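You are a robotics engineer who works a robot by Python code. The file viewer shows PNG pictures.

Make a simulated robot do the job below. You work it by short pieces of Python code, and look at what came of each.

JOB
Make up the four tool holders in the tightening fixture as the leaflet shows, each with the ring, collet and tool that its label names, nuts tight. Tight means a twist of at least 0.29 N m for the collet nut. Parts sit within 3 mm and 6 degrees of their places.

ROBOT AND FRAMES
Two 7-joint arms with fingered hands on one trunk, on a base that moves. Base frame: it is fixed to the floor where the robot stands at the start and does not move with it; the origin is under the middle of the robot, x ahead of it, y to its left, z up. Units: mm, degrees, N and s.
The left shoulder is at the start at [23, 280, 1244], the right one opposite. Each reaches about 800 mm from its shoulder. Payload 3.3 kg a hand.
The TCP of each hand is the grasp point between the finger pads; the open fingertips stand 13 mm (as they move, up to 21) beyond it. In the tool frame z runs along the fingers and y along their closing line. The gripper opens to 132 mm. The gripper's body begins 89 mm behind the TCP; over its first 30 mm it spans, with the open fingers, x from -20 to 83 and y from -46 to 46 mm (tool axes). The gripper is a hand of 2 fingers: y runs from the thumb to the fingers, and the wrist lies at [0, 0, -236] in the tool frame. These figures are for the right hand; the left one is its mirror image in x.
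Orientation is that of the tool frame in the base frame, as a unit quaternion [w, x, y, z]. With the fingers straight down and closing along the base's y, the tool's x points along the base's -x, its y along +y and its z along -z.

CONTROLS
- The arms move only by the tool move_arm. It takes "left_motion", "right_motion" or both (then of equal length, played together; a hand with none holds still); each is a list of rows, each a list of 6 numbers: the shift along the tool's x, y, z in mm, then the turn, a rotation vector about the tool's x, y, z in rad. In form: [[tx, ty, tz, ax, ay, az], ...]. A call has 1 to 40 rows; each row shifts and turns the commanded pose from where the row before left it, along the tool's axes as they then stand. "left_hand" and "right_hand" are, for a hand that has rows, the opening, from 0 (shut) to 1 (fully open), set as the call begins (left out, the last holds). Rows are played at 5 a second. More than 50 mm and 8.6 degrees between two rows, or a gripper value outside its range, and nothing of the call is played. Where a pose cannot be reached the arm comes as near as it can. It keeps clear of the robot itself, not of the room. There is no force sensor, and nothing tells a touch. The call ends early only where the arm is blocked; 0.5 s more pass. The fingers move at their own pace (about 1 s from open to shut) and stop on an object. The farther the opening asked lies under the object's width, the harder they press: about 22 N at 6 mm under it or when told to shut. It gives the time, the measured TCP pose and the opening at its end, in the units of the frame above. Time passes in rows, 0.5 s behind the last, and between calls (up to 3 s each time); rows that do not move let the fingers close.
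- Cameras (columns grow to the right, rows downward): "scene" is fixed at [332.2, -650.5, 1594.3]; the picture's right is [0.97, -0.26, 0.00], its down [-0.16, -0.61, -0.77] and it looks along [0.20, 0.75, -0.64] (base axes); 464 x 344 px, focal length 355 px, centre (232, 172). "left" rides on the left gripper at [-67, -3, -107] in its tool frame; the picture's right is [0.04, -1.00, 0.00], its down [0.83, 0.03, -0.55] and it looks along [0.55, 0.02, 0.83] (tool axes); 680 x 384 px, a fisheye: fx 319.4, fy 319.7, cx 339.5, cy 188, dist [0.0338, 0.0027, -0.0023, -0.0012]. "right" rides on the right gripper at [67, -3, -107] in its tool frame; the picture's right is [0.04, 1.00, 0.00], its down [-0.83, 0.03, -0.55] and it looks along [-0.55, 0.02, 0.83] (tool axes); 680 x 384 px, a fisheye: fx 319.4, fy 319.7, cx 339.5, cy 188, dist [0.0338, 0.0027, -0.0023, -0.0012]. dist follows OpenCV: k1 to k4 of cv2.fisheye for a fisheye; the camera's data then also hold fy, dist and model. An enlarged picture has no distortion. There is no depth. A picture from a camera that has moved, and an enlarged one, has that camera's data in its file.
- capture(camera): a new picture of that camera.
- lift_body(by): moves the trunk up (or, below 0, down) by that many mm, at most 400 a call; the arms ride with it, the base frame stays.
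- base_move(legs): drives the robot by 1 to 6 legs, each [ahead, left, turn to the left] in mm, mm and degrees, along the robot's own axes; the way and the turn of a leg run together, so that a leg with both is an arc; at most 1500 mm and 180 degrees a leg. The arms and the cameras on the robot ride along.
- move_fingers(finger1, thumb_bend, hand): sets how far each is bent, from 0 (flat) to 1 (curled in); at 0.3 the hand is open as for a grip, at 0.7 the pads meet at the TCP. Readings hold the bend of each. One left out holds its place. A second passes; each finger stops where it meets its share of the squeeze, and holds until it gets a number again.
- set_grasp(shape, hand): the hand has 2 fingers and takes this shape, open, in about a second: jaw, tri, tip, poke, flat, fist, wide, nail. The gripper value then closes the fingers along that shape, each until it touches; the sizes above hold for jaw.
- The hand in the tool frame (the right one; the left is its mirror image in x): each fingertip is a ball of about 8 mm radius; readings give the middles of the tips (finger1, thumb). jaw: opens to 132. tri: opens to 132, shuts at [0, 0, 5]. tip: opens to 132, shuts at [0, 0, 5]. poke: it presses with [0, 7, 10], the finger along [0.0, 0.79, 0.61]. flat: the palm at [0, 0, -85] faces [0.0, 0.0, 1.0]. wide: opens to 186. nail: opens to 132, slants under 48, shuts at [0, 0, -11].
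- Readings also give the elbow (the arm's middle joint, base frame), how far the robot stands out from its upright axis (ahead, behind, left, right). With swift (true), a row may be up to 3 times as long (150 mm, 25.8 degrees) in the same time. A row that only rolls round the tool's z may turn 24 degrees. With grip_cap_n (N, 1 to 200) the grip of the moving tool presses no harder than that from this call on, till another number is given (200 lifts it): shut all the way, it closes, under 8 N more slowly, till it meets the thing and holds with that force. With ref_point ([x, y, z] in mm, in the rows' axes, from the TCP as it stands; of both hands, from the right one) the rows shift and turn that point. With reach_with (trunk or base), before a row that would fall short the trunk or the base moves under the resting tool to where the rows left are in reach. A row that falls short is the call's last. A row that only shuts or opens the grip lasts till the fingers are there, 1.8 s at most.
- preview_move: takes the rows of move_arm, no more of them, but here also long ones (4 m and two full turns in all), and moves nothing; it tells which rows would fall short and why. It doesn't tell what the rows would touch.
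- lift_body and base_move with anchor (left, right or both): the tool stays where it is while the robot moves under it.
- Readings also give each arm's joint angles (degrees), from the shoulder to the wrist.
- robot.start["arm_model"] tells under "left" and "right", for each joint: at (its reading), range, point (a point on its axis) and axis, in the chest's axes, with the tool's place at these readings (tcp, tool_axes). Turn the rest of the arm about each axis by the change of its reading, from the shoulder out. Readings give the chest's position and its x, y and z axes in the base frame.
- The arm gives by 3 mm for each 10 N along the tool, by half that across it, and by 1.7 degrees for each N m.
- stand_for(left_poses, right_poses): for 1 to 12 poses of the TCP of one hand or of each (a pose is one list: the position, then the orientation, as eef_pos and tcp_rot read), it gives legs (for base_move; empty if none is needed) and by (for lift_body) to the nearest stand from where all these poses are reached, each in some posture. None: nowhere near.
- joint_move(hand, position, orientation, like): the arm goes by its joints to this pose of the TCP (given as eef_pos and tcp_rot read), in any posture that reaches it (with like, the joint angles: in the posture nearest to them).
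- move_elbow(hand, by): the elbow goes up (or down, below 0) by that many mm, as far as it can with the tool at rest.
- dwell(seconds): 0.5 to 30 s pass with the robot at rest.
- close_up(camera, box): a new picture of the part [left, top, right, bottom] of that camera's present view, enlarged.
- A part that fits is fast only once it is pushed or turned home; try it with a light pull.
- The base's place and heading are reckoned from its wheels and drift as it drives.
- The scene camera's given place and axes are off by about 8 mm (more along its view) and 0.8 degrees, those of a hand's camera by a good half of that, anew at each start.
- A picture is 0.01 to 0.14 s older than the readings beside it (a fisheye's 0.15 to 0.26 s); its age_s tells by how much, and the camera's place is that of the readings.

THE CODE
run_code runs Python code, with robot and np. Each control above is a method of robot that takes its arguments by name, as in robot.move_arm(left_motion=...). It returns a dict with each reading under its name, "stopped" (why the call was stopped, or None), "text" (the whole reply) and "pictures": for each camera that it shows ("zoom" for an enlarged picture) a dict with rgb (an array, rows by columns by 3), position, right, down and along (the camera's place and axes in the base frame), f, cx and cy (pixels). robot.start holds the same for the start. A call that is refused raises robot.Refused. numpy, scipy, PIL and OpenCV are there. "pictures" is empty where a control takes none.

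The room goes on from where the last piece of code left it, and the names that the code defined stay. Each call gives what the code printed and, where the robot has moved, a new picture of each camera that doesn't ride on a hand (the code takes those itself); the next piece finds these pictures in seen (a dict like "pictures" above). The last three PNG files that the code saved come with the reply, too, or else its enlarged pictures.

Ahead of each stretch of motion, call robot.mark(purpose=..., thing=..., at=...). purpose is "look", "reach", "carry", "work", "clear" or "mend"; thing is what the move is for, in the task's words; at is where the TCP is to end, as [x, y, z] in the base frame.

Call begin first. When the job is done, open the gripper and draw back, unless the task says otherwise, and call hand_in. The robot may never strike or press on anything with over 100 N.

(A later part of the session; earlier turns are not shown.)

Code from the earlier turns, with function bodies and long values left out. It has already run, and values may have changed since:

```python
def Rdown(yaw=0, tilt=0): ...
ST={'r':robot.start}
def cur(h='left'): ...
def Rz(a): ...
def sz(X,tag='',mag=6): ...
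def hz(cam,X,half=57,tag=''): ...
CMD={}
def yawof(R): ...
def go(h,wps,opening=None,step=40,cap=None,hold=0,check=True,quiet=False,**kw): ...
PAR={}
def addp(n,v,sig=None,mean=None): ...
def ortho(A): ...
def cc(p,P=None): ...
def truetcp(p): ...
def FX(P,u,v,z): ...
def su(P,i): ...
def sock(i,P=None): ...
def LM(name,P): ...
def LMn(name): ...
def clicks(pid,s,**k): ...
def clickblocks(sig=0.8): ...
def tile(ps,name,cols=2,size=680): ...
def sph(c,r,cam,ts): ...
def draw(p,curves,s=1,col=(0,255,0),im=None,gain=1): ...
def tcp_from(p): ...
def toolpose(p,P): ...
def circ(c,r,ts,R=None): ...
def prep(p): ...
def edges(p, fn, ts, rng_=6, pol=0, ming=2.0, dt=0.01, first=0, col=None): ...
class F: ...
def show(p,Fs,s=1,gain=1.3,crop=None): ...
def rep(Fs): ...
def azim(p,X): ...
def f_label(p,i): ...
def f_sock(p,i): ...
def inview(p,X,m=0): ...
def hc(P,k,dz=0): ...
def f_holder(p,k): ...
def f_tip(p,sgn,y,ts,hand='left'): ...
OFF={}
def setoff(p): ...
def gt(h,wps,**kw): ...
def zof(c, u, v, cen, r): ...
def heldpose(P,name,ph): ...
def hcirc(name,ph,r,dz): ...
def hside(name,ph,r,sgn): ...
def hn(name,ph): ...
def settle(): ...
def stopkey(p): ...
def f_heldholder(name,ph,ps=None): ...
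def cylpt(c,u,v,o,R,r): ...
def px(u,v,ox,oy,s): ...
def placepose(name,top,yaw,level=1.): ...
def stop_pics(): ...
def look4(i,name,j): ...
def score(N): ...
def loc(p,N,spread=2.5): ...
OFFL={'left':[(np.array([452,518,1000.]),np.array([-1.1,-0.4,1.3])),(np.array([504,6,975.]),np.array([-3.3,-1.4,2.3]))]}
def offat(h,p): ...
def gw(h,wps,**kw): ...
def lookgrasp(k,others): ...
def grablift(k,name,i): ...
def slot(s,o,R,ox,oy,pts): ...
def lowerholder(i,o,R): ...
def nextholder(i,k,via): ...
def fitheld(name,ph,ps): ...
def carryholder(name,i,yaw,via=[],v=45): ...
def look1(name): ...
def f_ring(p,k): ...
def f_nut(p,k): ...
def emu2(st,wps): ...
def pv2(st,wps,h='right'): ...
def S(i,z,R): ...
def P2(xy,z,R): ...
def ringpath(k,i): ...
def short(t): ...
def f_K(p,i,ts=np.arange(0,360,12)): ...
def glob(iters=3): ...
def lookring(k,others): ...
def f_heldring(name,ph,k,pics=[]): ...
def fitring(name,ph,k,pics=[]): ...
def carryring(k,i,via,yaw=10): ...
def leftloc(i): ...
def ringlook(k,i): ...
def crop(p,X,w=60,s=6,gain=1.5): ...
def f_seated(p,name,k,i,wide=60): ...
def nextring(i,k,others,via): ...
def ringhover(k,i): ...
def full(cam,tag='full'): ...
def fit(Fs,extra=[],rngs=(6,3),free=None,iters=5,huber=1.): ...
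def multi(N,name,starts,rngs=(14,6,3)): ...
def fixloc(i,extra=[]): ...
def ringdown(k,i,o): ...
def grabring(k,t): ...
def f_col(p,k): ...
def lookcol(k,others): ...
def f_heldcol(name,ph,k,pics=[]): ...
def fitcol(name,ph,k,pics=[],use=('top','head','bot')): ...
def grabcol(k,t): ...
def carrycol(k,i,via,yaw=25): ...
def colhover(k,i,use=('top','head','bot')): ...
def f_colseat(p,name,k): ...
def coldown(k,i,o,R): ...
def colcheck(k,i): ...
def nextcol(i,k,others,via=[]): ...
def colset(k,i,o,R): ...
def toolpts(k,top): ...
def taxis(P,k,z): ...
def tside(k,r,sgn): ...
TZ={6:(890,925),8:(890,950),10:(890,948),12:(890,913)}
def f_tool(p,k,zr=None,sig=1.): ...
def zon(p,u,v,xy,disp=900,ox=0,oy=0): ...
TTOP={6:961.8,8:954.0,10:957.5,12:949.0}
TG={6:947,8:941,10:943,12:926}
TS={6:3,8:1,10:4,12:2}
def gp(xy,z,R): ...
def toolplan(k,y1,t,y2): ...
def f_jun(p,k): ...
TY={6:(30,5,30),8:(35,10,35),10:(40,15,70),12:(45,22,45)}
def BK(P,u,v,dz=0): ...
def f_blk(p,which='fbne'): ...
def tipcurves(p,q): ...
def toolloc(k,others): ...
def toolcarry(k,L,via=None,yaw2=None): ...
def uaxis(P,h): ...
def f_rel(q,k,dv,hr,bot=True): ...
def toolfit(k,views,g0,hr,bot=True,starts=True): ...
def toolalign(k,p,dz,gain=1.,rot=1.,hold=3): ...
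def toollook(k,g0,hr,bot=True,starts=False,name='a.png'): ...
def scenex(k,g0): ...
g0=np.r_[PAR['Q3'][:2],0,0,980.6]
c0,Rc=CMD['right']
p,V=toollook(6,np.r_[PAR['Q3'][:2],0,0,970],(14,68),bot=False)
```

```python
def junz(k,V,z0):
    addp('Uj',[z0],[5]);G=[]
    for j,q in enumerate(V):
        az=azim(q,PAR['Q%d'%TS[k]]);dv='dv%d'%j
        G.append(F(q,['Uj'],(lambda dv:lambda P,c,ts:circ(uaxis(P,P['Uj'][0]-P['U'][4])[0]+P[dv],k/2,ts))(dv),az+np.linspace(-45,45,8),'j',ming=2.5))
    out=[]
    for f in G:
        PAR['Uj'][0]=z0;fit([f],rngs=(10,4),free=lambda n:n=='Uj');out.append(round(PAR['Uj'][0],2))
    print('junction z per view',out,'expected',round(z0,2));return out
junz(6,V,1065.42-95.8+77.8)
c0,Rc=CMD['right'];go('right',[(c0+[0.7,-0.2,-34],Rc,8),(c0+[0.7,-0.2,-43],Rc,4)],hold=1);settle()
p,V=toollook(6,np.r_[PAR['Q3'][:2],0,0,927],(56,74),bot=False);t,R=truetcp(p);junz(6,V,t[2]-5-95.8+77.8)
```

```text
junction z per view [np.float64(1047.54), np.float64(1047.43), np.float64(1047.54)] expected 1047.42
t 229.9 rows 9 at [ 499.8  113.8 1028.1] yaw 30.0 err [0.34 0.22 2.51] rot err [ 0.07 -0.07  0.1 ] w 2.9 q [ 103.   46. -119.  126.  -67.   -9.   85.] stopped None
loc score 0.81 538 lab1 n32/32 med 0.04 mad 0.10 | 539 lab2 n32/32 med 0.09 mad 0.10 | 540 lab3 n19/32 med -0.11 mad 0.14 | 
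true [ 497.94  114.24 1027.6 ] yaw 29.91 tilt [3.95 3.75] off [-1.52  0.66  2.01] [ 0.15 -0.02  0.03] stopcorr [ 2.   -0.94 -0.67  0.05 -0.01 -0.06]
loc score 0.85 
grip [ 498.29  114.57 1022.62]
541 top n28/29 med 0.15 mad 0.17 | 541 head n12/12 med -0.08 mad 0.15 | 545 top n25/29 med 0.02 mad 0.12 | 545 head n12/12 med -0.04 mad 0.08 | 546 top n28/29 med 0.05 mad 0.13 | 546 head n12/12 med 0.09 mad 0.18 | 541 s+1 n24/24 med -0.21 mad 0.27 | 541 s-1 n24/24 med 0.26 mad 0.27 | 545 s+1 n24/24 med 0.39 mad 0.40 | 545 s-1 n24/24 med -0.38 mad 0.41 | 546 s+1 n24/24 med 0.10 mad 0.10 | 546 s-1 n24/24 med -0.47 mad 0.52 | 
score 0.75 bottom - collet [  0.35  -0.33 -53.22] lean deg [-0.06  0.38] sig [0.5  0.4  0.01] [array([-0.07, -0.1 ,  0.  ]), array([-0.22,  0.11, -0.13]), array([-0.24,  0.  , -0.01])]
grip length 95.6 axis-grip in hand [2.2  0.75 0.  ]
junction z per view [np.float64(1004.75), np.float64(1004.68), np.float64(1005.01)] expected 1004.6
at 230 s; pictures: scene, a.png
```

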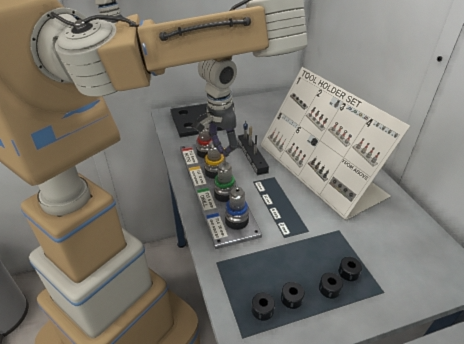

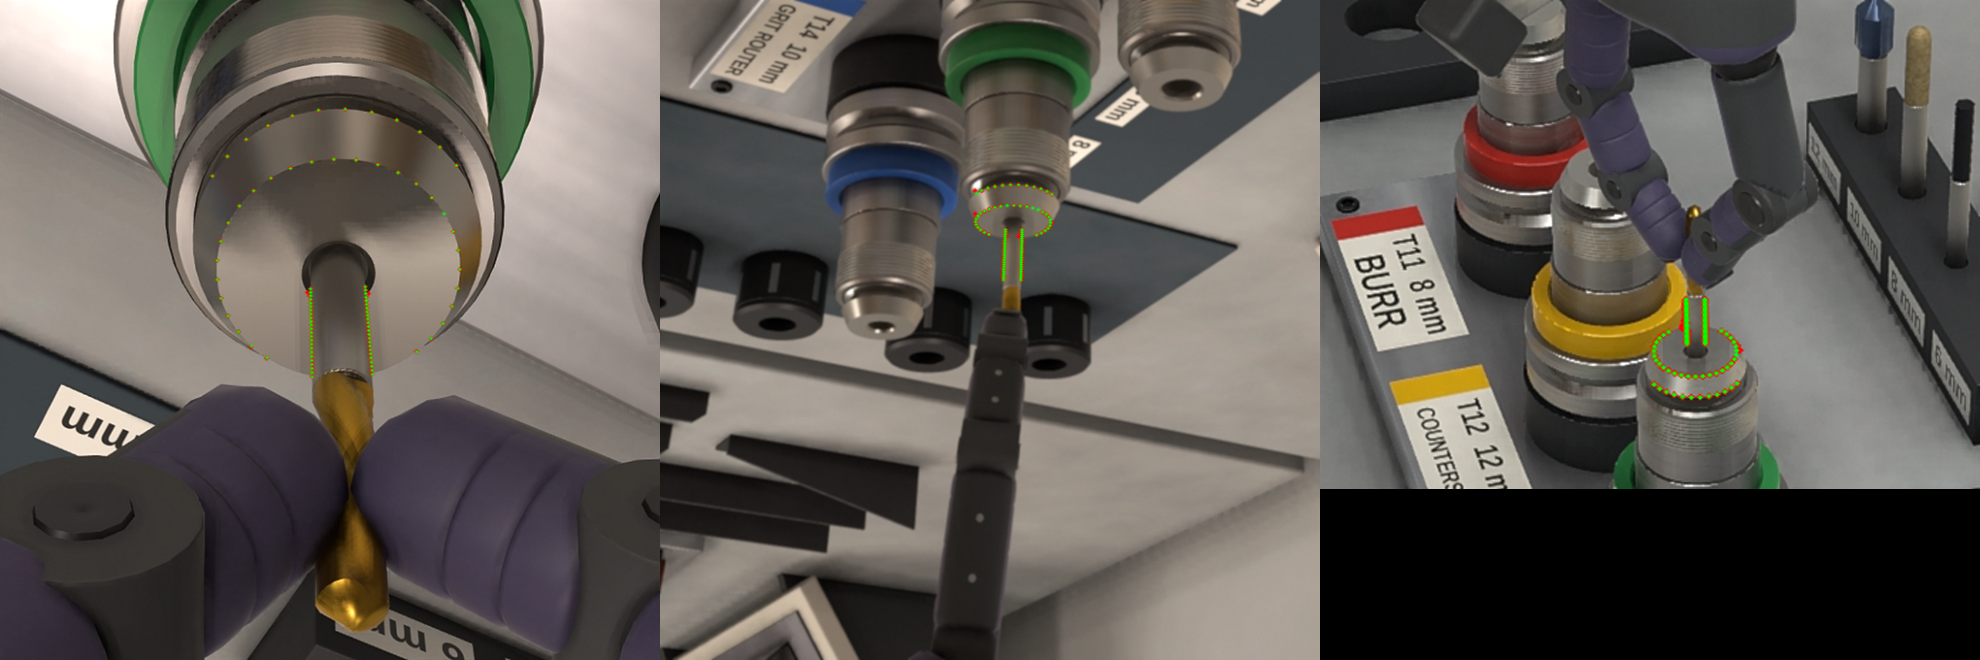

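```python
c0,Rc=CMD['right'];go('right',[(c0+[-0.2,0,-7],Rc,3)],hold=1);settle()
p,V=toollook(6,np.r_[PAR['Q3'][:2],0,0,921],(62,74),bot=False);t,R=truetcp(p);junz(6,V,t[2]-5-95.8+77.8)
```

```text
t 231.5 rows 5 at [ 499.2  116.3 1022.9] yaw 30.0 err [-0.06  2.72  4.31] rot err [ 0.1  -0.18  0.1 ] w 3.2 q [ 103.   46. -120.  126.  -66.  -10.   85.] stopped None
loc score 0.82 548 lab1 n32/32 med 0.08 mad 0.12 | 549 lab2 n32/32 med 0.06 mad 0.08 | 550 lab3 n19/32 med -0.05 mad 0.08 | 
true [ 497.35  114.73 1020.42] yaw 29.95 tilt [3.86 3.71] off [-1.92  1.15  1.83] [0.1  0.06 0.07] stopcorr [ 1.89  0.21  0.3   0.07 -0.   -0.07]
loc score 0.85 
grip [ 497.68  115.05 1015.44]
551 top n4/29 med -0.30 mad 0.78 | 551 head n9/12 med 0.05 mad 0.99 | 555 top n25/29 med -0.08 mad 0.92 | 555 head n12/12 med 0.27 mad 1.17 | 556 top n25/29 med -0.29 mad 0.65 | 556 head n12/12 med -1.82 mad 1.82 | 551 s+1 n23/24 med 0.04 mad 0.13 | 551 s-1 n24/24 med -0.34 mad 0.60 | 555 s+1 n24/24 med 0.35 mad 0.35 | 555 s-1 n24/24 med -0.56 mad 0.59 | 556 s+1 n24/24 med 0.01 mad 0.08 | 556 s-1 n11/24 med 0.05 mad 0.08 | 
score 0.48 bottom - collet [ -2.29  -2.52 -59.22] lean deg [3.19 2.85] sig [0.77 0.61 0.01] [array([-0.09,  0.32,  0.02]), array([1.88, 1.18, 0.07]), array([1.27, 1.31, 0.69])]
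grip length 94.4 axis-grip in hand [5.78 0.29 0.  ]
junction z per view [np.float64(997.42), np.float64(997.42), np.float64(1000.05)] expected 997.42
at 232 s; pictures: scene, a.png
```

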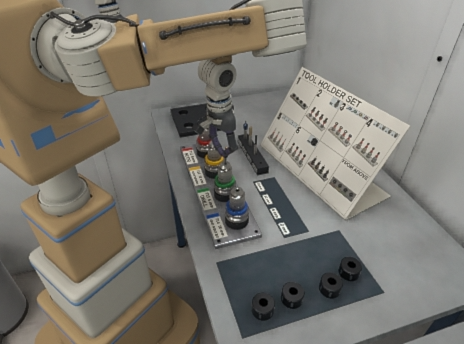

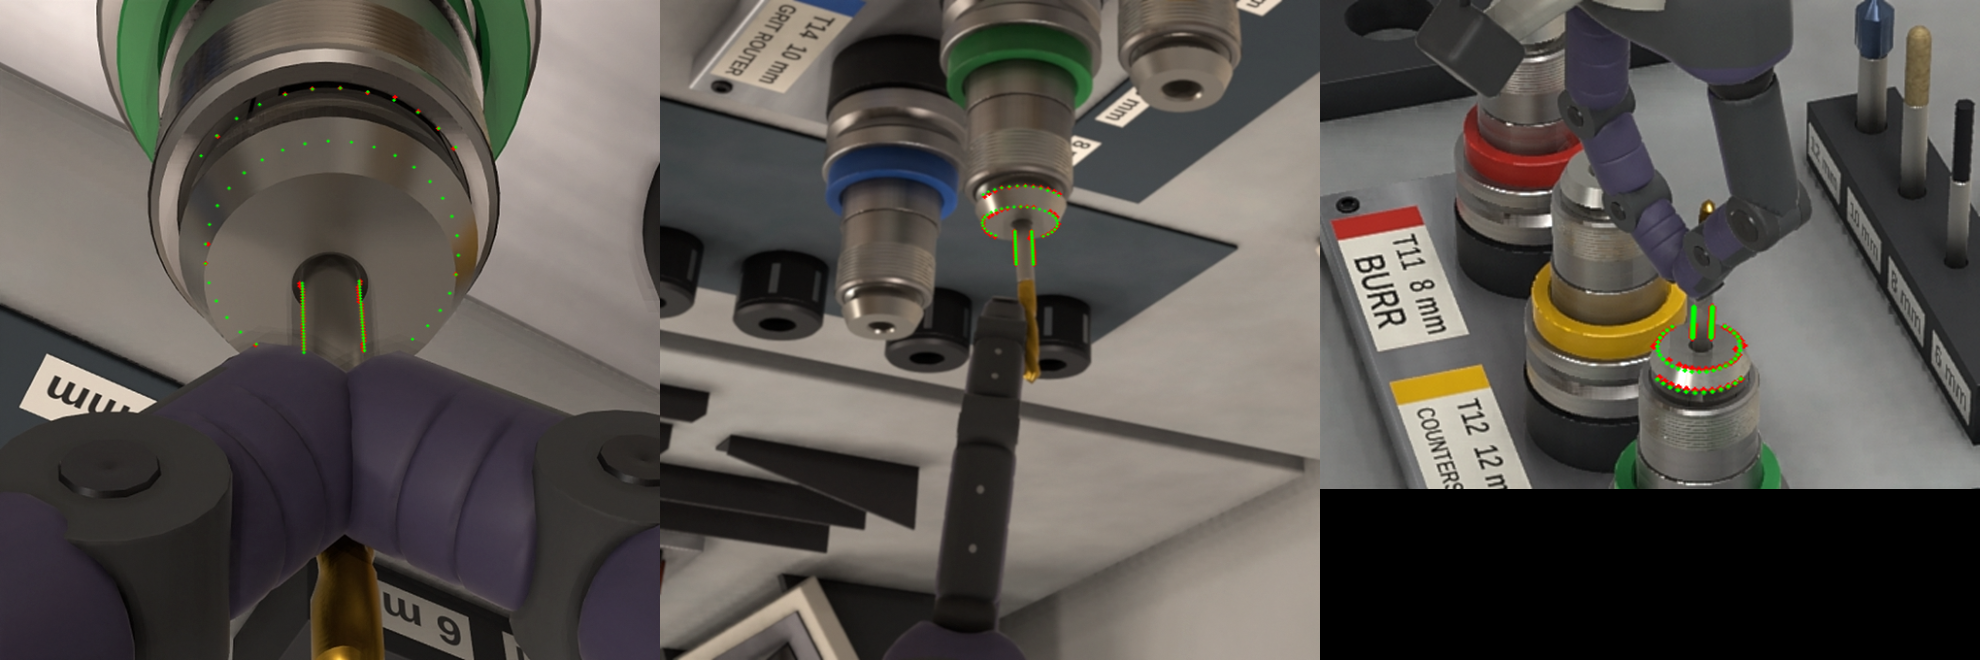

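```python
robot.mark(purpose='clear',thing='6 mm drill',at=[499,116,1060])
go('right',[],opening=34/132,hold=2);settle()
p,V=toollook(6,np.r_[PAR['Q3'][:2],0,0,926.5],(57,75),bot=False);junz(6,V,1004.3)
G=f_colseat(V[0],'Q3',6);q0=PAR['Q3'].copy();fit(G,rngs=(8,4),free=lambda n:n=='Q3');print(PAR['Q3'],q0)
```

```text
t 233.2 rows 2 at [ 497.5  114.4 1021. ] yaw 30.0 err [-1.76  0.82  2.41] rot err [ 0.07 -0.07  0.1 ] w 33.8 q [ 103.   45. -121.  126.  -66.  -10.   85.] stopped None
loc score 0.80 558 lab1 n32/32 med 0.05 mad 0.14 | 559 lab2 n32/32 med 0.07 mad 0.10 | 560 lab3 n19/32 med -0.13 mad 0.15 | 
true [ 497.78  114.97 1020.44] yaw 29.91 tilt [3.94 3.73] off [-1.48  1.39  1.85] [ 0.13 -0.01  0.03] stopcorr [ 0.64 -0.01 -0.19  0.08  0.   -0.05]
loc score 0.85 
grip [ 498.13  115.3  1015.46]
561 top n28/29 med 0.16 mad 0.17 | 561 head n12/12 med -0.14 mad 0.22 | 565 top n26/29 med 0.02 mad 0.10 | 565 head n12/12 med -0.06 mad 0.10 | 566 top n27/29 med -0.01 mad 0.12 | 566 head n12/12 med 0.13 mad 0.18 | 561 s+1 n24/24 med -0.13 mad 0.13 | 561 s-1 n24/24 med 0.23 mad 0.28 | 565 s+1 n17/24 med 0.45 mad 0.53 | 565 s-1 n19/24 med -0.53 mad 0.58 | 566 s+1 n24/24 med -0.00 mad 0.05 | 566 s-1 n24/24 med -0.15 mad 0.28 | 
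score 0.61 bottom - collet [ -0.02  -0.1  -53.72] lean deg [0.07 0.15] sig [0.71 0.53 0.01] [array([-0.1 , -0.29,  0.03]), array([-0.29, -0.  , -0.09]), array([-0.29, -0.13, -0.08])]
grip length 89.0 axis-grip in hand [ 1.75 -0.03  0.  ]
junction z per view [np.float64(1002.56), np.float64(1004.3), np.float64(1002.66)] expected 1004.3
[499.42 115.69 980.4 ] [499.57 116.01 980.22]
at 234 s; pictures: scene, a.png
```

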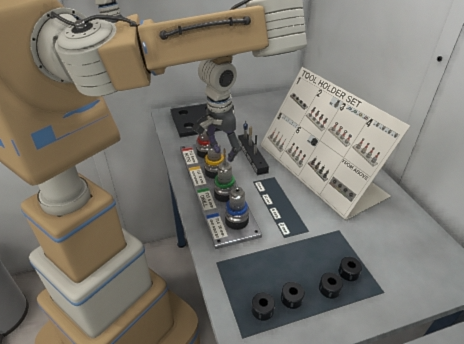

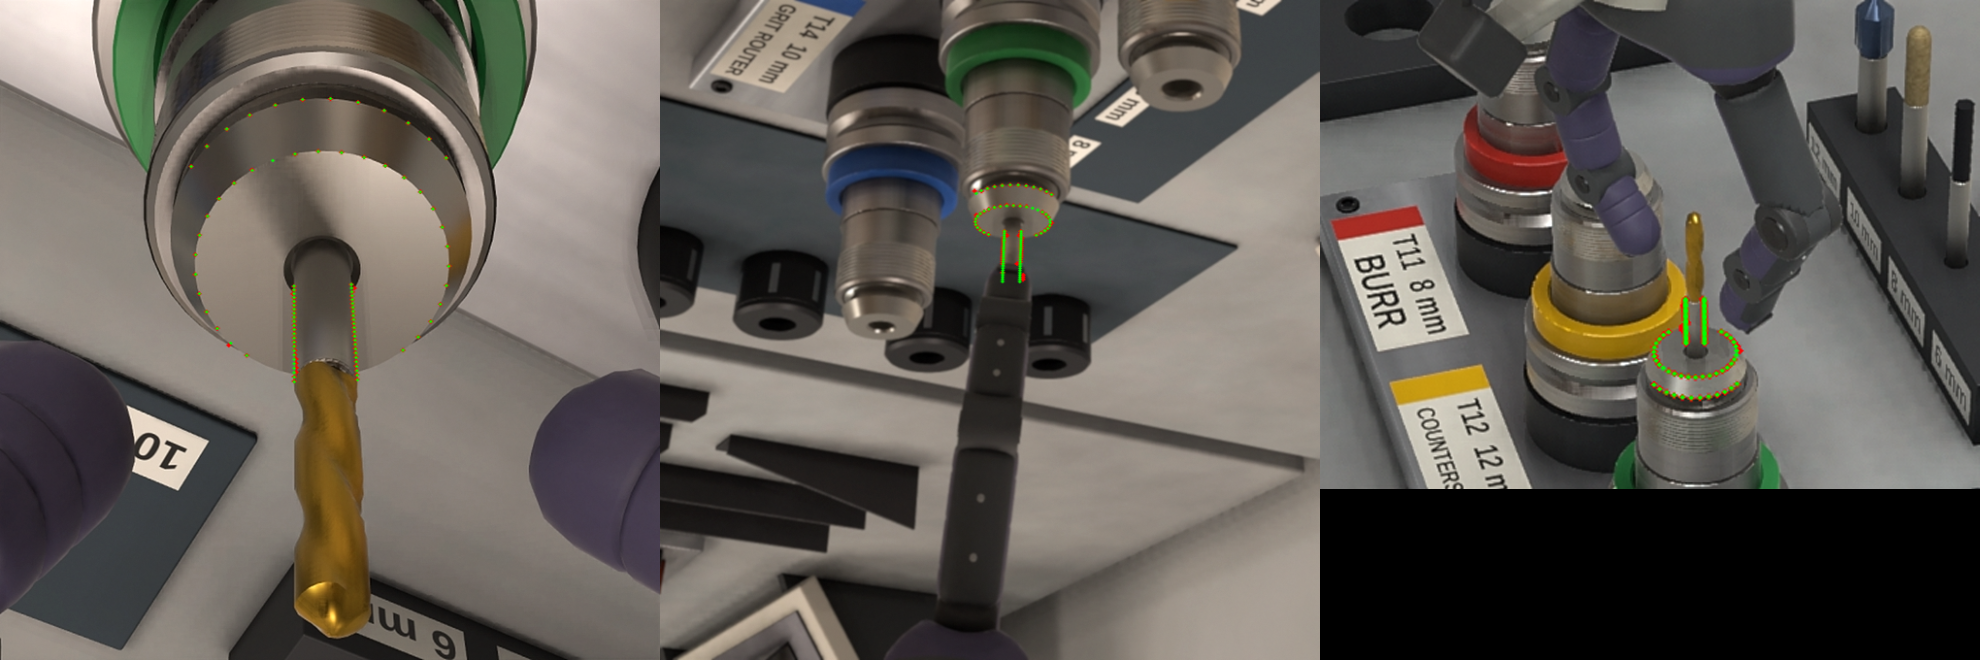

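```python
TB=850.5;TSEAT=924.8;TN={6:'6 mm drill',8:'8 mm burr',10:'10 mm grit router',12:'12 mm countersink'}
OFFL['right'].append((p['cmd'][0].copy(),OFF['right'][0].copy()))
def toolreach(k,via,w=34):
    R1=Rdown(*TY[k][:2]);xy=PAR['T%d'%k][:2]
    robot.mark(purpose='reach',thing=TN[k],at=[float(v) for v in gp(xy,TG[k],R1)[0]])
    gw('right',via+[gp(xy,TTOP[k]+24,R1)+(34,),gp(xy,TG[k],R1)+(18,)],opening=w/132,hold=1);settle()
def dirv(a,l,z=0):return np.array([l*np.cos(np.radians(a)),l*np.sin(np.radians(a)),z])
t0,_=truetcp(p);Rc=CMD['right'][1]
toolreach(8,[(t0+dirv(30,28,6),Rc,22),gp(PAR['T8'][:2]+[-22,-24],1005,Rdown(*TY[8][:2]))])
p,N,ps,d=toolloc(8,[(635,345,890)]);OFFL['right'].append((p['cmd'][0].copy(),OFF['right'][0].copy()))
tile([show(q,N) for q in ps],'a.png',2,700)
```

```text
t 236.9 rows 12 at [639.9 268.3 945.3] yaw 34.9 err [-0.47  0.29  1.41] rot err [ 0.16  0.18 -0.04] w 33.8 q [  87.   15. -123.   56.  -52.    8.   50.] stopped None
loc score 0.23 568 t8+1 n7/16 med -0.12 mad 0.27 | 568 t8-1 n15/16 med 0.48 mad 0.82 | 568 back n12/30 med -0.04 mad 0.12 | 568 front n8/30 med -0.04 mad 0.26 | 568 j8 n8/8 med -0.40 mad 0.64 | 569 front n16/30 med 0.19 mad 0.24 | 569 end n6/10 med -0.04 mad 0.09 | 
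true [637.94 268.86 946.83] yaw 34.99 tilt [8.19 5.88] off [-2.43  0.84  2.94] [ 0.18 -0.04  0.01] stopcorr [ 1.03 -0.4  -0.36 -0.06 -0.22 -0.06]
grip point [638.46 269.62 941.91] d [1.54 0.18 0.  ] in hand [ 1.36 -0.73  0.  ]
at 237 s; pictures: scene, a.png
```

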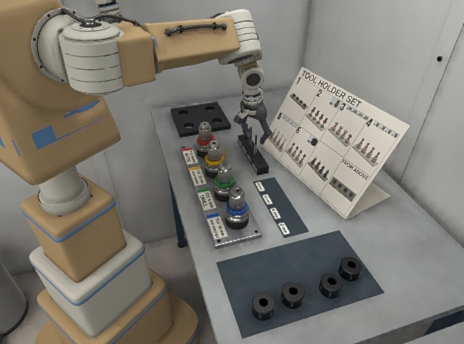

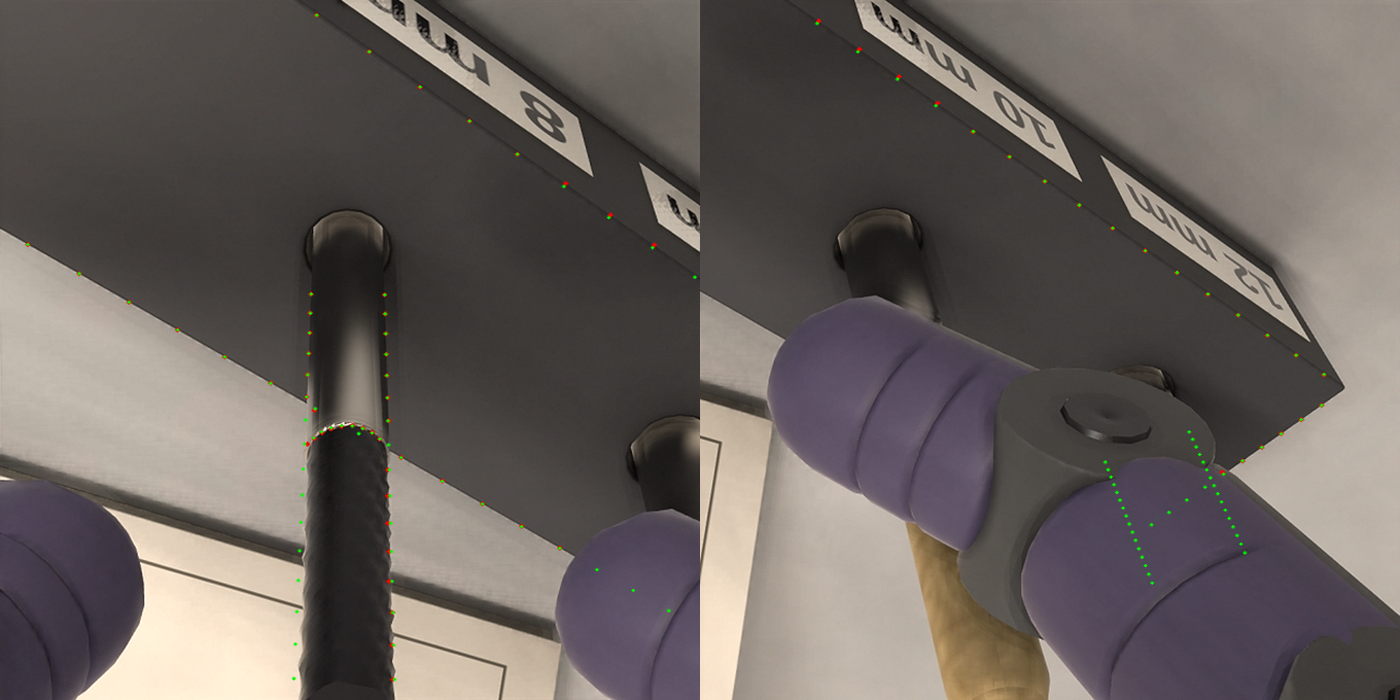

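```python
TZ[8]=(890,918)
def toolgrip(k,d,oth,w,cap=9):
    c0,Rc=CMD['right'];go('right',[(c0+d,Rc)],opening=w/132,hold=0);settle()
    p,N,ps,d=toolloc(k,oth);dh=Rz(-yawof(Rc))@d
    if np.abs(dh[:2]).max()>1.2:print('still off');return p,d,None
    c0,Rc=CMD['right'];go('right',[(c0+d,Rc)] if abs(dh[0])>.35 or abs(dh[1])>.6 else [],opening=0,cap=cap,hold=3);settle()
    p,N,ps,d=toolloc(k,oth);t,R=truetcp(p);L=(t+5*R[:,2])[2]-TB;print('tips',p['tips'],'L',L)
    pl_,NL=leftloc(3);X=np.r_[PAR['T%d'%k][:2],935];bl=hz('left',X,57,'side');s_=sz(X)
    tile([show(ps[0],N)]+[draw(q,[taxis(PAR,k,np.linspace(880,TTOP[k],10))],gain=1.3) for q in(bl,s_)],'a.png',3,660)
    return p,d,L
p,d,L=toolgrip(8,d,[(635,345,890)],17)
```

```text
t 238.1 rows 1 at [641.9 268.5 945.5] yaw 35.0 err [-0.    0.31  1.61] rot err [0.04 0.15 0.06] w 20.1 q [  86.   15. -123.   55.  -52.    8.   50.] stopped None
loc score 0.32 571 t8+1 n16/16 med -0.16 mad 0.18 | 571 t8-1 n16/16 med 0.27 mad 0.27 | 571 back n10/30 med -0.26 mad 0.41 | 571 front n9/30 med -2.22 mad 2.22 | 571 j8 n8/8 med -0.31 mad 0.46 | 572 front n16/30 med 0.17 mad 0.36 | 572 end n6/10 med -0.10 mad 0.10 | 572 t12-1 n16/16 med -0.04 mad 0.11 | 
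true [639.52 268.94 946.03] yaw 35.08 tilt [8.07 5.97] off [-2.39  0.74  2.14] [0.25 0.07 0.12] stopcorr [ 0.53 -0.4  -0.42 -0.   -0.14 -0.01]
grip point [640.03 269.71 941.11] d [-0.03  0.09  0.  ] in hand [0.03 0.09 0.  ]
t 239.9 rows 3 at [642.  268.2 945.8] yaw 34.8 err [0.1  0.01 1.91] rot err [ 0.17  0.19 -0.15] w 4.5 q [  87.   15. -123.   55.  -52.    8.   50.] stopped None
loc score 0.23 574 t8+1 n16/16 med -0.38 mad 0.47 | 574 t8-1 n16/16 med 0.90 mad 0.90 | 574 back n12/30 med -0.35 mad 0.35 | 574 front n9/30 med -0.88 mad 0.96 | 574 j8 n5/8 med -0.36 mad 2.98 | 575 front n16/30 med 1.31 mad 1.40 | 575 end n6/10 med -0.13 mad 0.13 | 575 t12+1 n11/16 med -0.69 mad 0.72 | 575 t12-1 n16/16 med 0.16 mad 0.19 | 
true [640.   269.95 945.17] yaw 35.07 tilt [8.04 5.95] off [-1.9   1.76  1.28] [0.23 0.1  0.11] stopcorr [ 1.02  0.61 -1.08 -0.02 -0.12 -0.01]
grip point [640.51 270.72 940.24] d [-0.51 -0.92  0.  ] in hand [-0.95 -0.46  0.  ]
tips [[-0.4  8.8  4.5]
 [-0.2 -9.8  3.4]] L 89.74245803561439
loc score 0.95
at 240 s; pictures: scene, a.png
```

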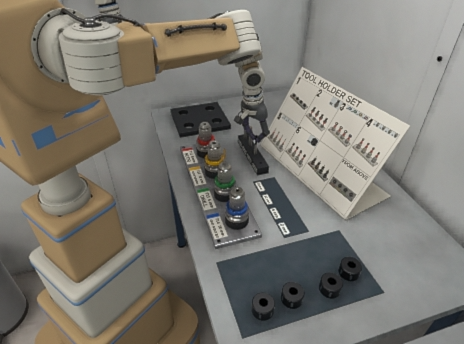

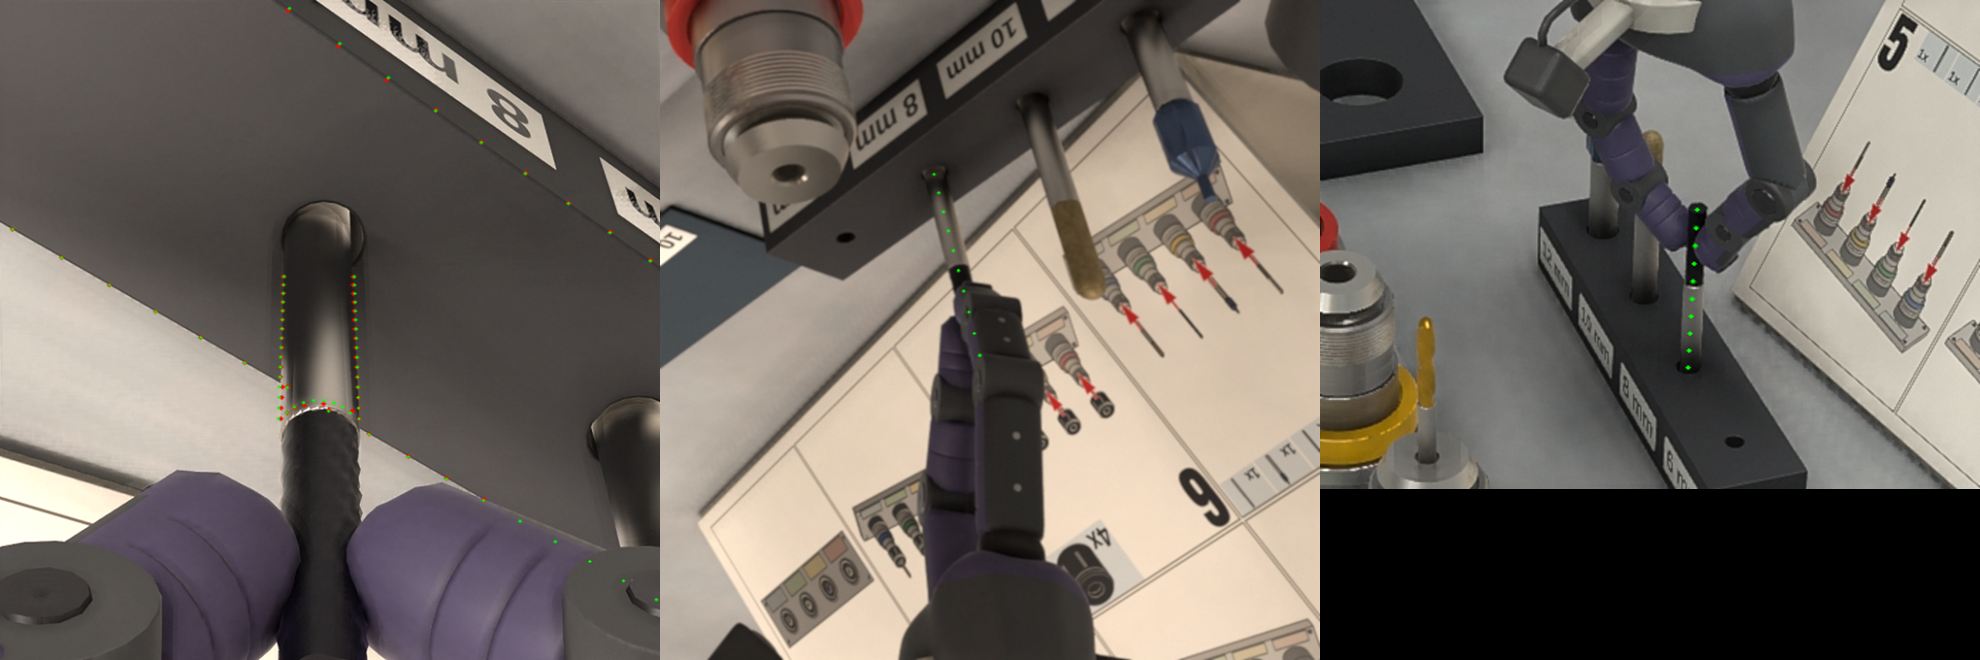

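```python
def toolcarry(k,L,via=None):
    c0,Rc=CMD['right'];y1,t,y2=TY[k];R2=Rdown(y2,t);xy=PAR['T%d'%k][:2];q=PAR['Q%d'%TS[k]][:2]
    robot.mark(purpose='carry',thing=TN[k],at=[float(v) for v in gp(q,TSEAT+L,R2)[0]])
    Rm=Rdown(y1*.6+y2*.4,t);vs=[gp(xy*.55+q*.45,998+L,Rm)] if via is None else via
    w=[(c0+[0,0,38],Rc,13),(c0+[0,0,75],Rc,32)]
    for x in vs+[gp(q,996+L,R2),gp(q,985.5+L,R2)+(11,)]:w.append((x[0]-offat('right',x[0]),)+x[1:])
    go('right',w,hold=1);settle();OFF['right']=(offat('right',CMD['right'][0]),np.eye(3))
L=90.6;toolcarry(8,L)
p,V=toollook(8,L,(3,64))
```

```text
t 243.7 rows 14 at [ 483.7  335.7 1082.1] yaw 35.0 err [-2.62  0.69  3.44] rot err [-0.02  0.36  0.07] w 4.9 q [ 106.    5. -113.   86.  -68.    7.   84.] stopped None
loc score 0.26 582 lab1 n11/32 med 0.05 mad 0.15 | 
true [ 481.68  336.3  1082.43] yaw 35.17 tilt [8.08 5.65] off [-4.64  1.29  3.77] [-0.08  0.06  0.16] stopcorr [ 2.03 -0.58 -0.01 -0.   -0.01 -0.04]
loc score 0.92 
grip [ 482.39  336.79 1077.5 ]
583 top n28/29 med 0.31 mad 0.31 | 583 head n12/12 med -0.02 mad 0.11 | 587 top n27/29 med 0.15 mad 0.22 | 587 head n12/12 med -0.10 mad 0.17 | 588 top n28/29 med 0.04 mad 0.13 | 588 head n12/12 med 0.02 mad 0.05 | 583 s+1 n24/24 med -0.04 mad 0.11 | 583 s-1 n24/24 med 0.06 mad 0.06 | 587 s+1 n24/24 med -0.14 mad 0.31 | 587 s-1 n24/24 med 0.22 mad 0.39 | 588 s+1 n24/24 med 0.22 mad 0.22 | 588 s-1 n24/24 med -0.12 mad 0.12 | 583 bot n8/8 med 0.06 mad 0.16 | 587 bot n8/8 med -0.23 mad 0.66 | 588 bot n8/8 med 2.45 mad 2.45 | 
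score 0.81 bottom - collet [ 0.22 -2.21  6.76] lean deg [-1.7   2.17] sig [0.07 0.05 0.13] [array([-0.16, -0.19,  0.28]), array([-0.13, -0.24,  0.07]), array([ 0.13, -0.27, -0.14])]
grip length 90.5 axis-grip in hand [0.49 0.18 0.  ]
at 244 s; pictures: scene, a.png
```

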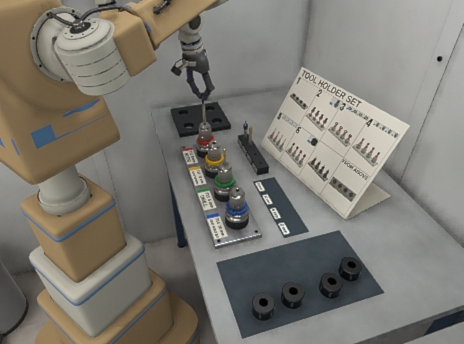

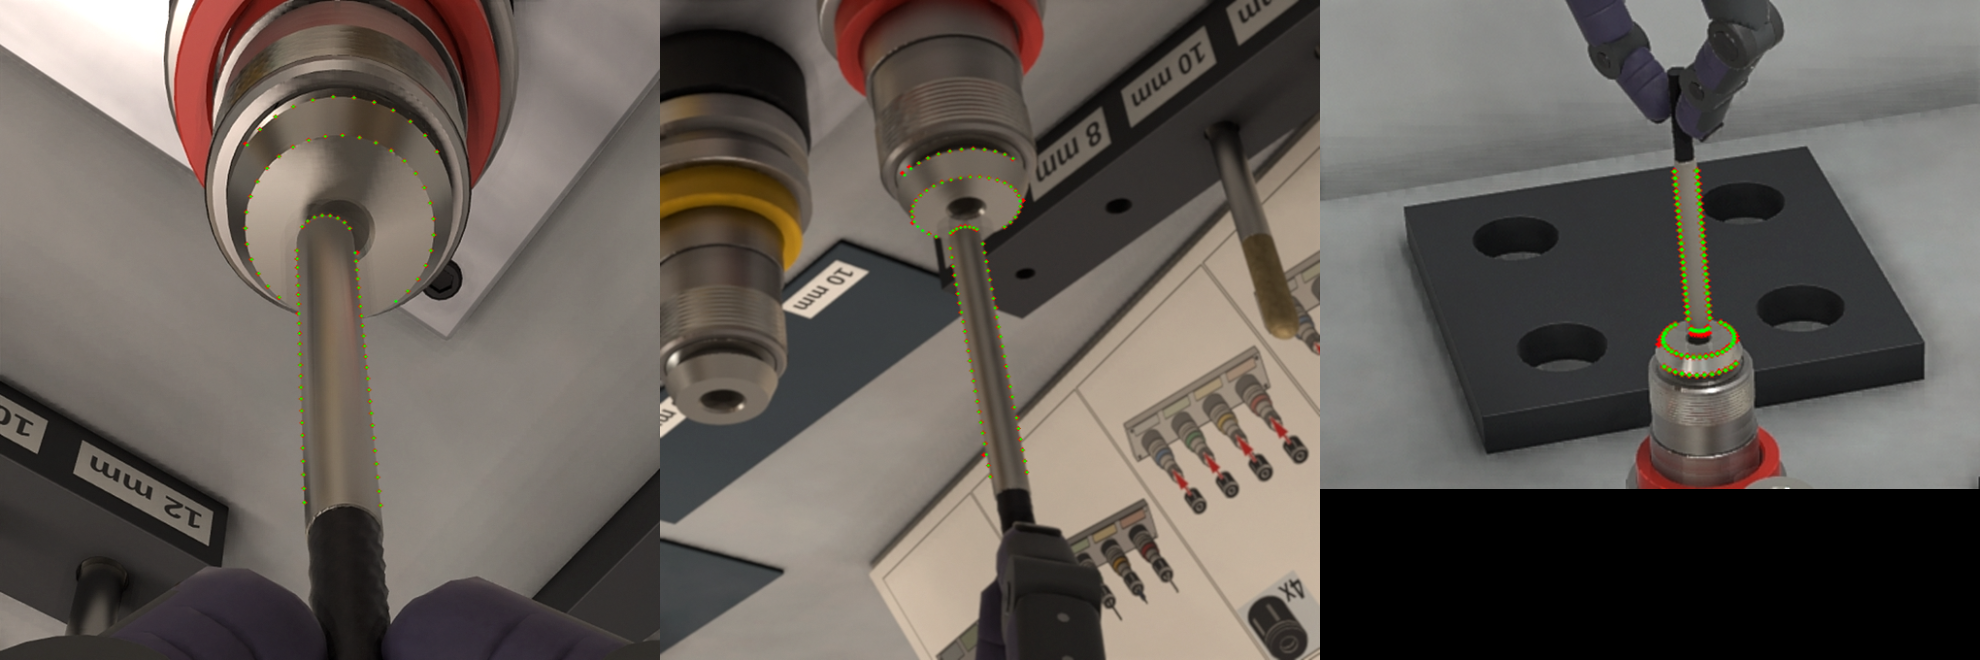

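```python
g1=toolalign(8,p,-5.0,hold=0);settle()
p,V=toollook(8,g1,(3,64))
```

```text
t 245.3 rows 1 at [ 487.3  334.3 1076.1] yaw 34.4 err [-1.64  0.7   2.35] rot err [ 0.16  0.02 -0.06] w 5.0 q [ 105.    9. -113.   89.  -66.    5.   83.] stopped None
loc score 0.28 590 lab1 n10/32 med -0.03 mad 0.13 | 
true [ 486.31  334.45 1075.9 ] yaw 34.62 tilt [6.39 8.13] off [-2.62  0.85  2.15] [0.28 0.07 0.15] stopcorr [ 1.42  0.68  0.3   0.01 -0.01 -0.02]
loc score 0.93 
grip [ 486.87  335.16 1070.98]
591 top n27/29 med 0.16 mad 0.17 | 591 head n12/12 med 0.01 mad 0.14 | 595 top n28/29 med 0.17 mad 0.26 | 595 head n12/12 med -0.11 mad 0.15 | 596 top n27/29 med 0.01 mad 0.69 | 596 head n12/12 med 0.20 mad 0.38 | 591 s+1 n23/24 med 0.22 mad 0.38 | 591 s-1 n8/24 med -1.01 mad 1.01 | 595 s+1 n23/24 med -0.19 mad 0.30 | 595 s-1 n24/24 med 0.39 mad 0.46 | 596 s+1 n24/24 med 0.48 mad 0.48 | 596 s-1 n24/24 med 0.12 mad 0.37 | 591 bot n2/8 med -1.54 mad 1.54 | 595 bot n8/8 med -0.11 mad 0.63 | 596 bot n8/8 med 0.29 mad 0.32 | 
score 0.35 bottom - collet [ 0.57  0.34 -0.89] lean deg [ 0.45 -0.43] sig [0.09 0.08 0.14] [array([ 0.24, -0.17,  0.27]), array([-0.09, -0.26,  0.09]), array([ 0.71, -0.31, -0.1 ])]
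grip length 91.7 axis-grip in hand [-0.08  0.65  0.  ]
at 246 s; pictures: scene, a.png
```

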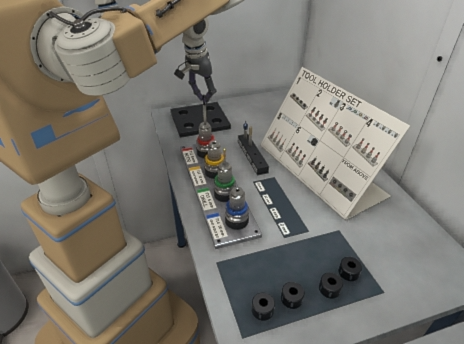

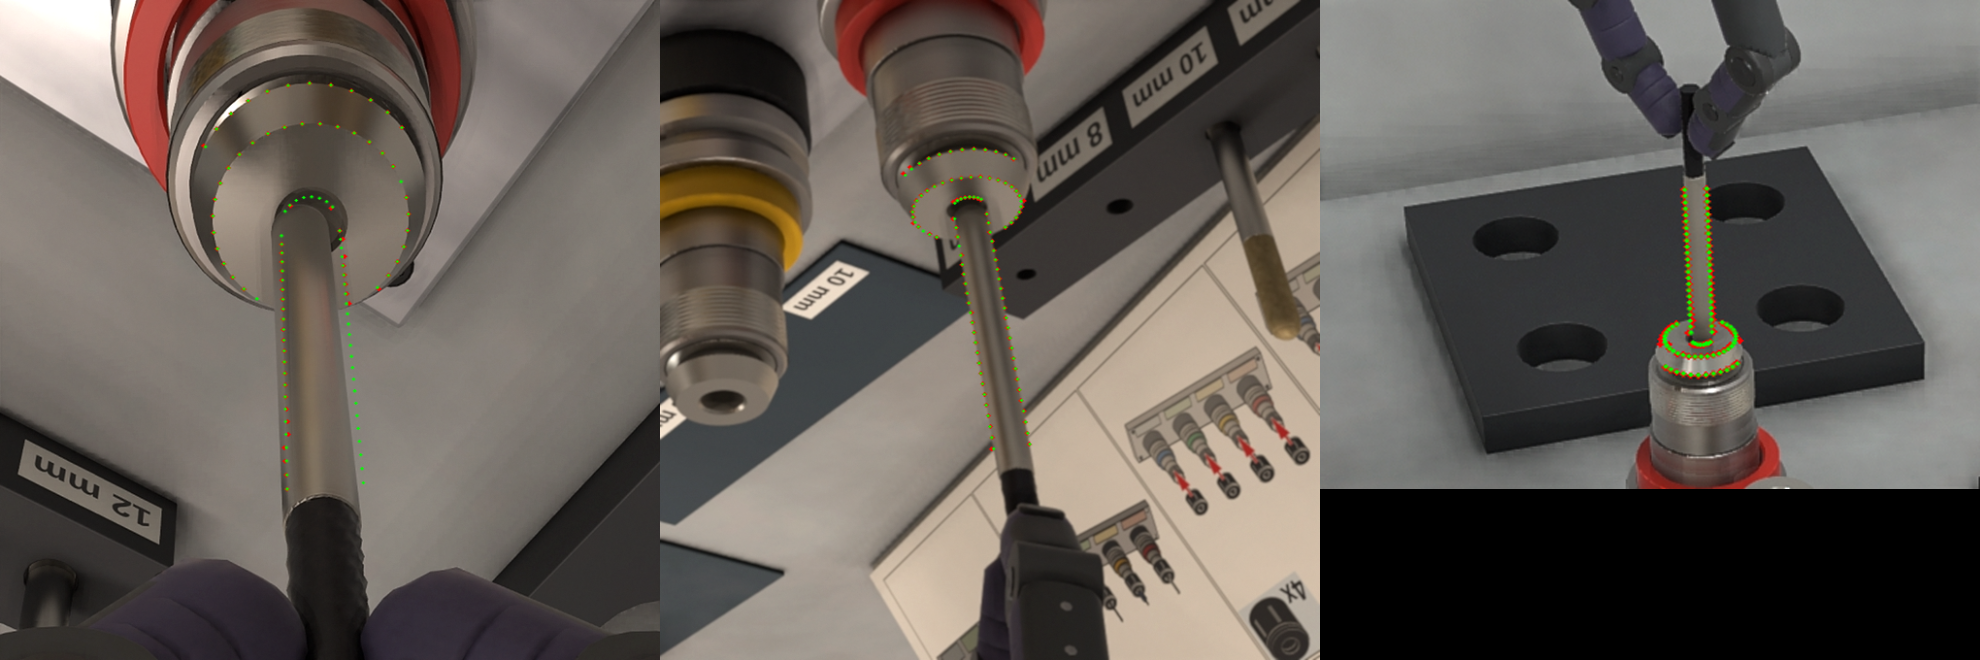

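```python
def toolfit(k,views,g0,hr,bot=True,starts=True,zs=None):
    addp('U',g0,[4,4,.05,.05,zs or (4 if bot else .01)]);Cs,Us,Bs=[],[],[]
    for j,q in enumerate(views):
        dv='dv%d'%j;addp(dv,[0,0,0],[.5,.5,.3]);C,U,B=f_rel(q,k,dv,hr,bot and q['cam']!='scene');fit(C,rngs=(5,3),free=lambda n:n==dv);Cs+=C;Us+=U;Bs+=B
    g0=np.array(g0,float);L=90.
    st=[g0+[dx,dy,-dx/L,-dy/L,0] for dx in(-3,-1.5,0,1.5,3) for dy in(-3,-1.5,0,1.5,3)] if starts else[g0+[dx,dy,0,0,0] for dx in(-1.2,0,1.2) for dy in(-1.2,0,1.2)]
    sc=multi(Us,'U',st,rngs=(8,4))
    if bot and not zs:
        g=PAR['U'].copy();multi(Us+Bs,'U',[g+dz*np.array([g[2],g[3],0,0,1]) for dz in(-2,0,2)],rngs=(5,3))
    G=Cs+Us+Bs;S_=fit(G,rngs=(3,3),free=lambda n:n=='U' or n.startswith('dv'));rep(Us+Bs);g=PAR['U'];Q=PAR['Q%d'%TS[k]]
    print('score %.2f'%sc,'bottom - collet',np.r_[g[:2],g[4]]-Q,'lean deg',np.degrees(g[2:4]),[PAR['dv%d'%j] for j in range(len(views))])
    return G
G=toolfit(8,V,np.r_[PAR['Q1'][:2],0,0,1070.98-90.5],(3,64),starts=False,zs=.3)
tile([show(q,G,gain=1.1) for q in V],'a.png',3,660)
```

```text
591 s+1 n24/24 med -0.29 mad 0.29 | 591 s-1 n24/24 med 0.25 mad 0.25 | 595 s+1 n24/24 med -0.09 mad 0.20 | 595 s-1 n24/24 med 0.26 mad 0.42 | 596 s+1 n24/24 med 0.19 mad 0.24 | 596 s-1 n24/24 med -0.15 mad 0.15 | 591 bot n7/8 med -0.14 mad 0.26 | 595 bot n7/8 med -0.03 mad 0.37 | 
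score 0.81 bottom - collet [ 1.74 -0.57  0.49] lean deg [-0.17  0.02] [array([ 0.29, -0.14,  0.14]), array([-0.11, -0.27,  0.09]), array([ 0.  , -0.18, -0.09])]
at 246 s; pictures: a.png
```

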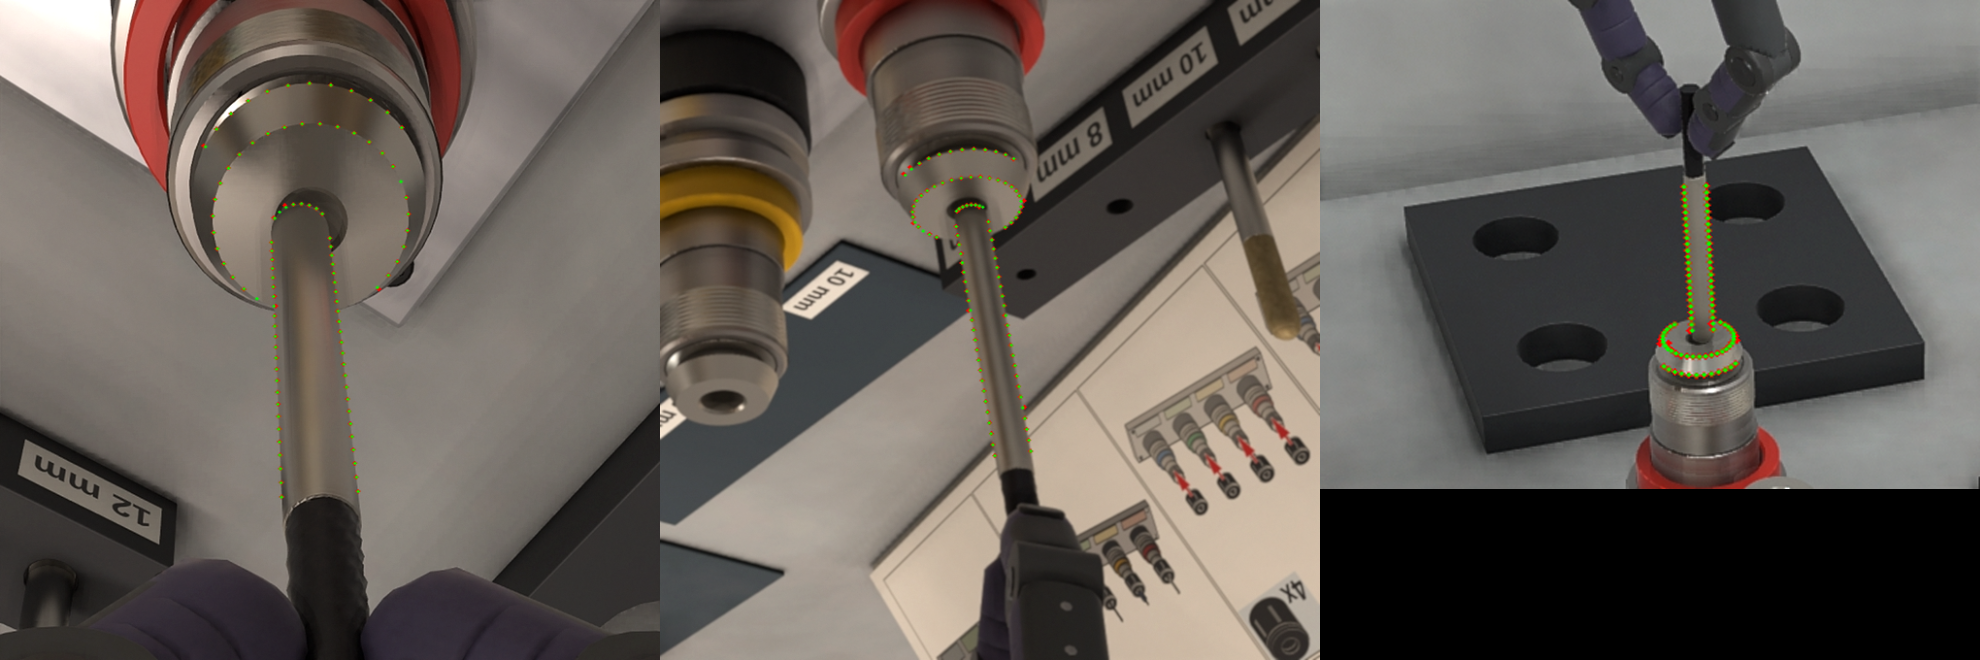

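```python
def toollook(k,L,hr,bot=True,first=False,name='a.png'):
    i=TS[k];p,N,ps=fixloc(i);Q=PAR['Q%d'%i];a=hz('right',Q+[0,0,35 if bot else 15],70,'held')
    pl_,NL=leftloc(i);b=hz('left',Q+[0,0,30],57,'side');s=sz(Q+[0,0,40]);print()
    t,R=truetcp(p);g=t+5*R[:,2];print('grip',g)
    g0=[g[0],g[1],0,0,g[2]-L] if first else[Q[0],Q[1],0,0,g[2]-L]
    G=toolfit(k,[a,b,s],g0,hr,bot,first,None if first or not bot else .3);U=PAR['U'];print('grip length %.1f'%(g[2]-U[4]),'axis-grip in hand',Rz(-yawof(R))@(uaxis(PAR,g[2]-U[4])[0]-g))
    tile([show(q,G,gain=1.1) for q in(a,b,s)],name,3,660);return p,(a,b,s)
L=90.5;g1=toolalign(8,p,0.2,rot=0,hold=0);settle()
p,V=toollook(8,L,(3,64))
```

```text
t 246.3 rows 1 at [ 486.7  334.5 1076.1] yaw 34.4 err [-0.5   0.32  2.15] rot err [ 0.16  0.02 -0.06] w 5.0 q [ 105.    9. -112.   89.  -66.    5.   84.] stopped None
loc score 0.27 598 lab1 n10/32 med -0.03 mad 0.15 | 
true [ 484.57  336.04 1075.91] yaw 34.66 tilt [6.51 8.05] off [-2.63  1.86  1.96] [ 0.19 -0.05  0.16] stopcorr [ 1.59  0.5   0.26  0.   -0.01 -0.03]
loc score 0.93 
grip [ 485.14  336.74 1071.  ]
599 s+1 n23/24 med -0.29 mad 0.38 | 599 s-1 n24/24 med 0.34 mad 0.35 | 603 s+1 n24/24 med -0.16 mad 0.26 | 603 s-1 n24/24 med 0.41 mad 0.49 | 604 s+1 n24/24 med 0.22 mad 0.26 | 604 s-1 n24/24 med -0.14 mad 0.14 | 603 bot n7/8 med 0.72 mad 0.72 | 
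score 0.73 bottom - collet [ 0.38  0.38 -0.51] lean deg [-0.23  0.2 ] [array([-0.02,  0.16, -0.09]), array([-0.14, -0.27,  0.08]), array([ 0.02, -0.2 , -0.1 ])]
grip length 91.3 axis-grip in hand [-0.   -0.06  0.  ]
at 247 s; pictures: scene, a.png
```

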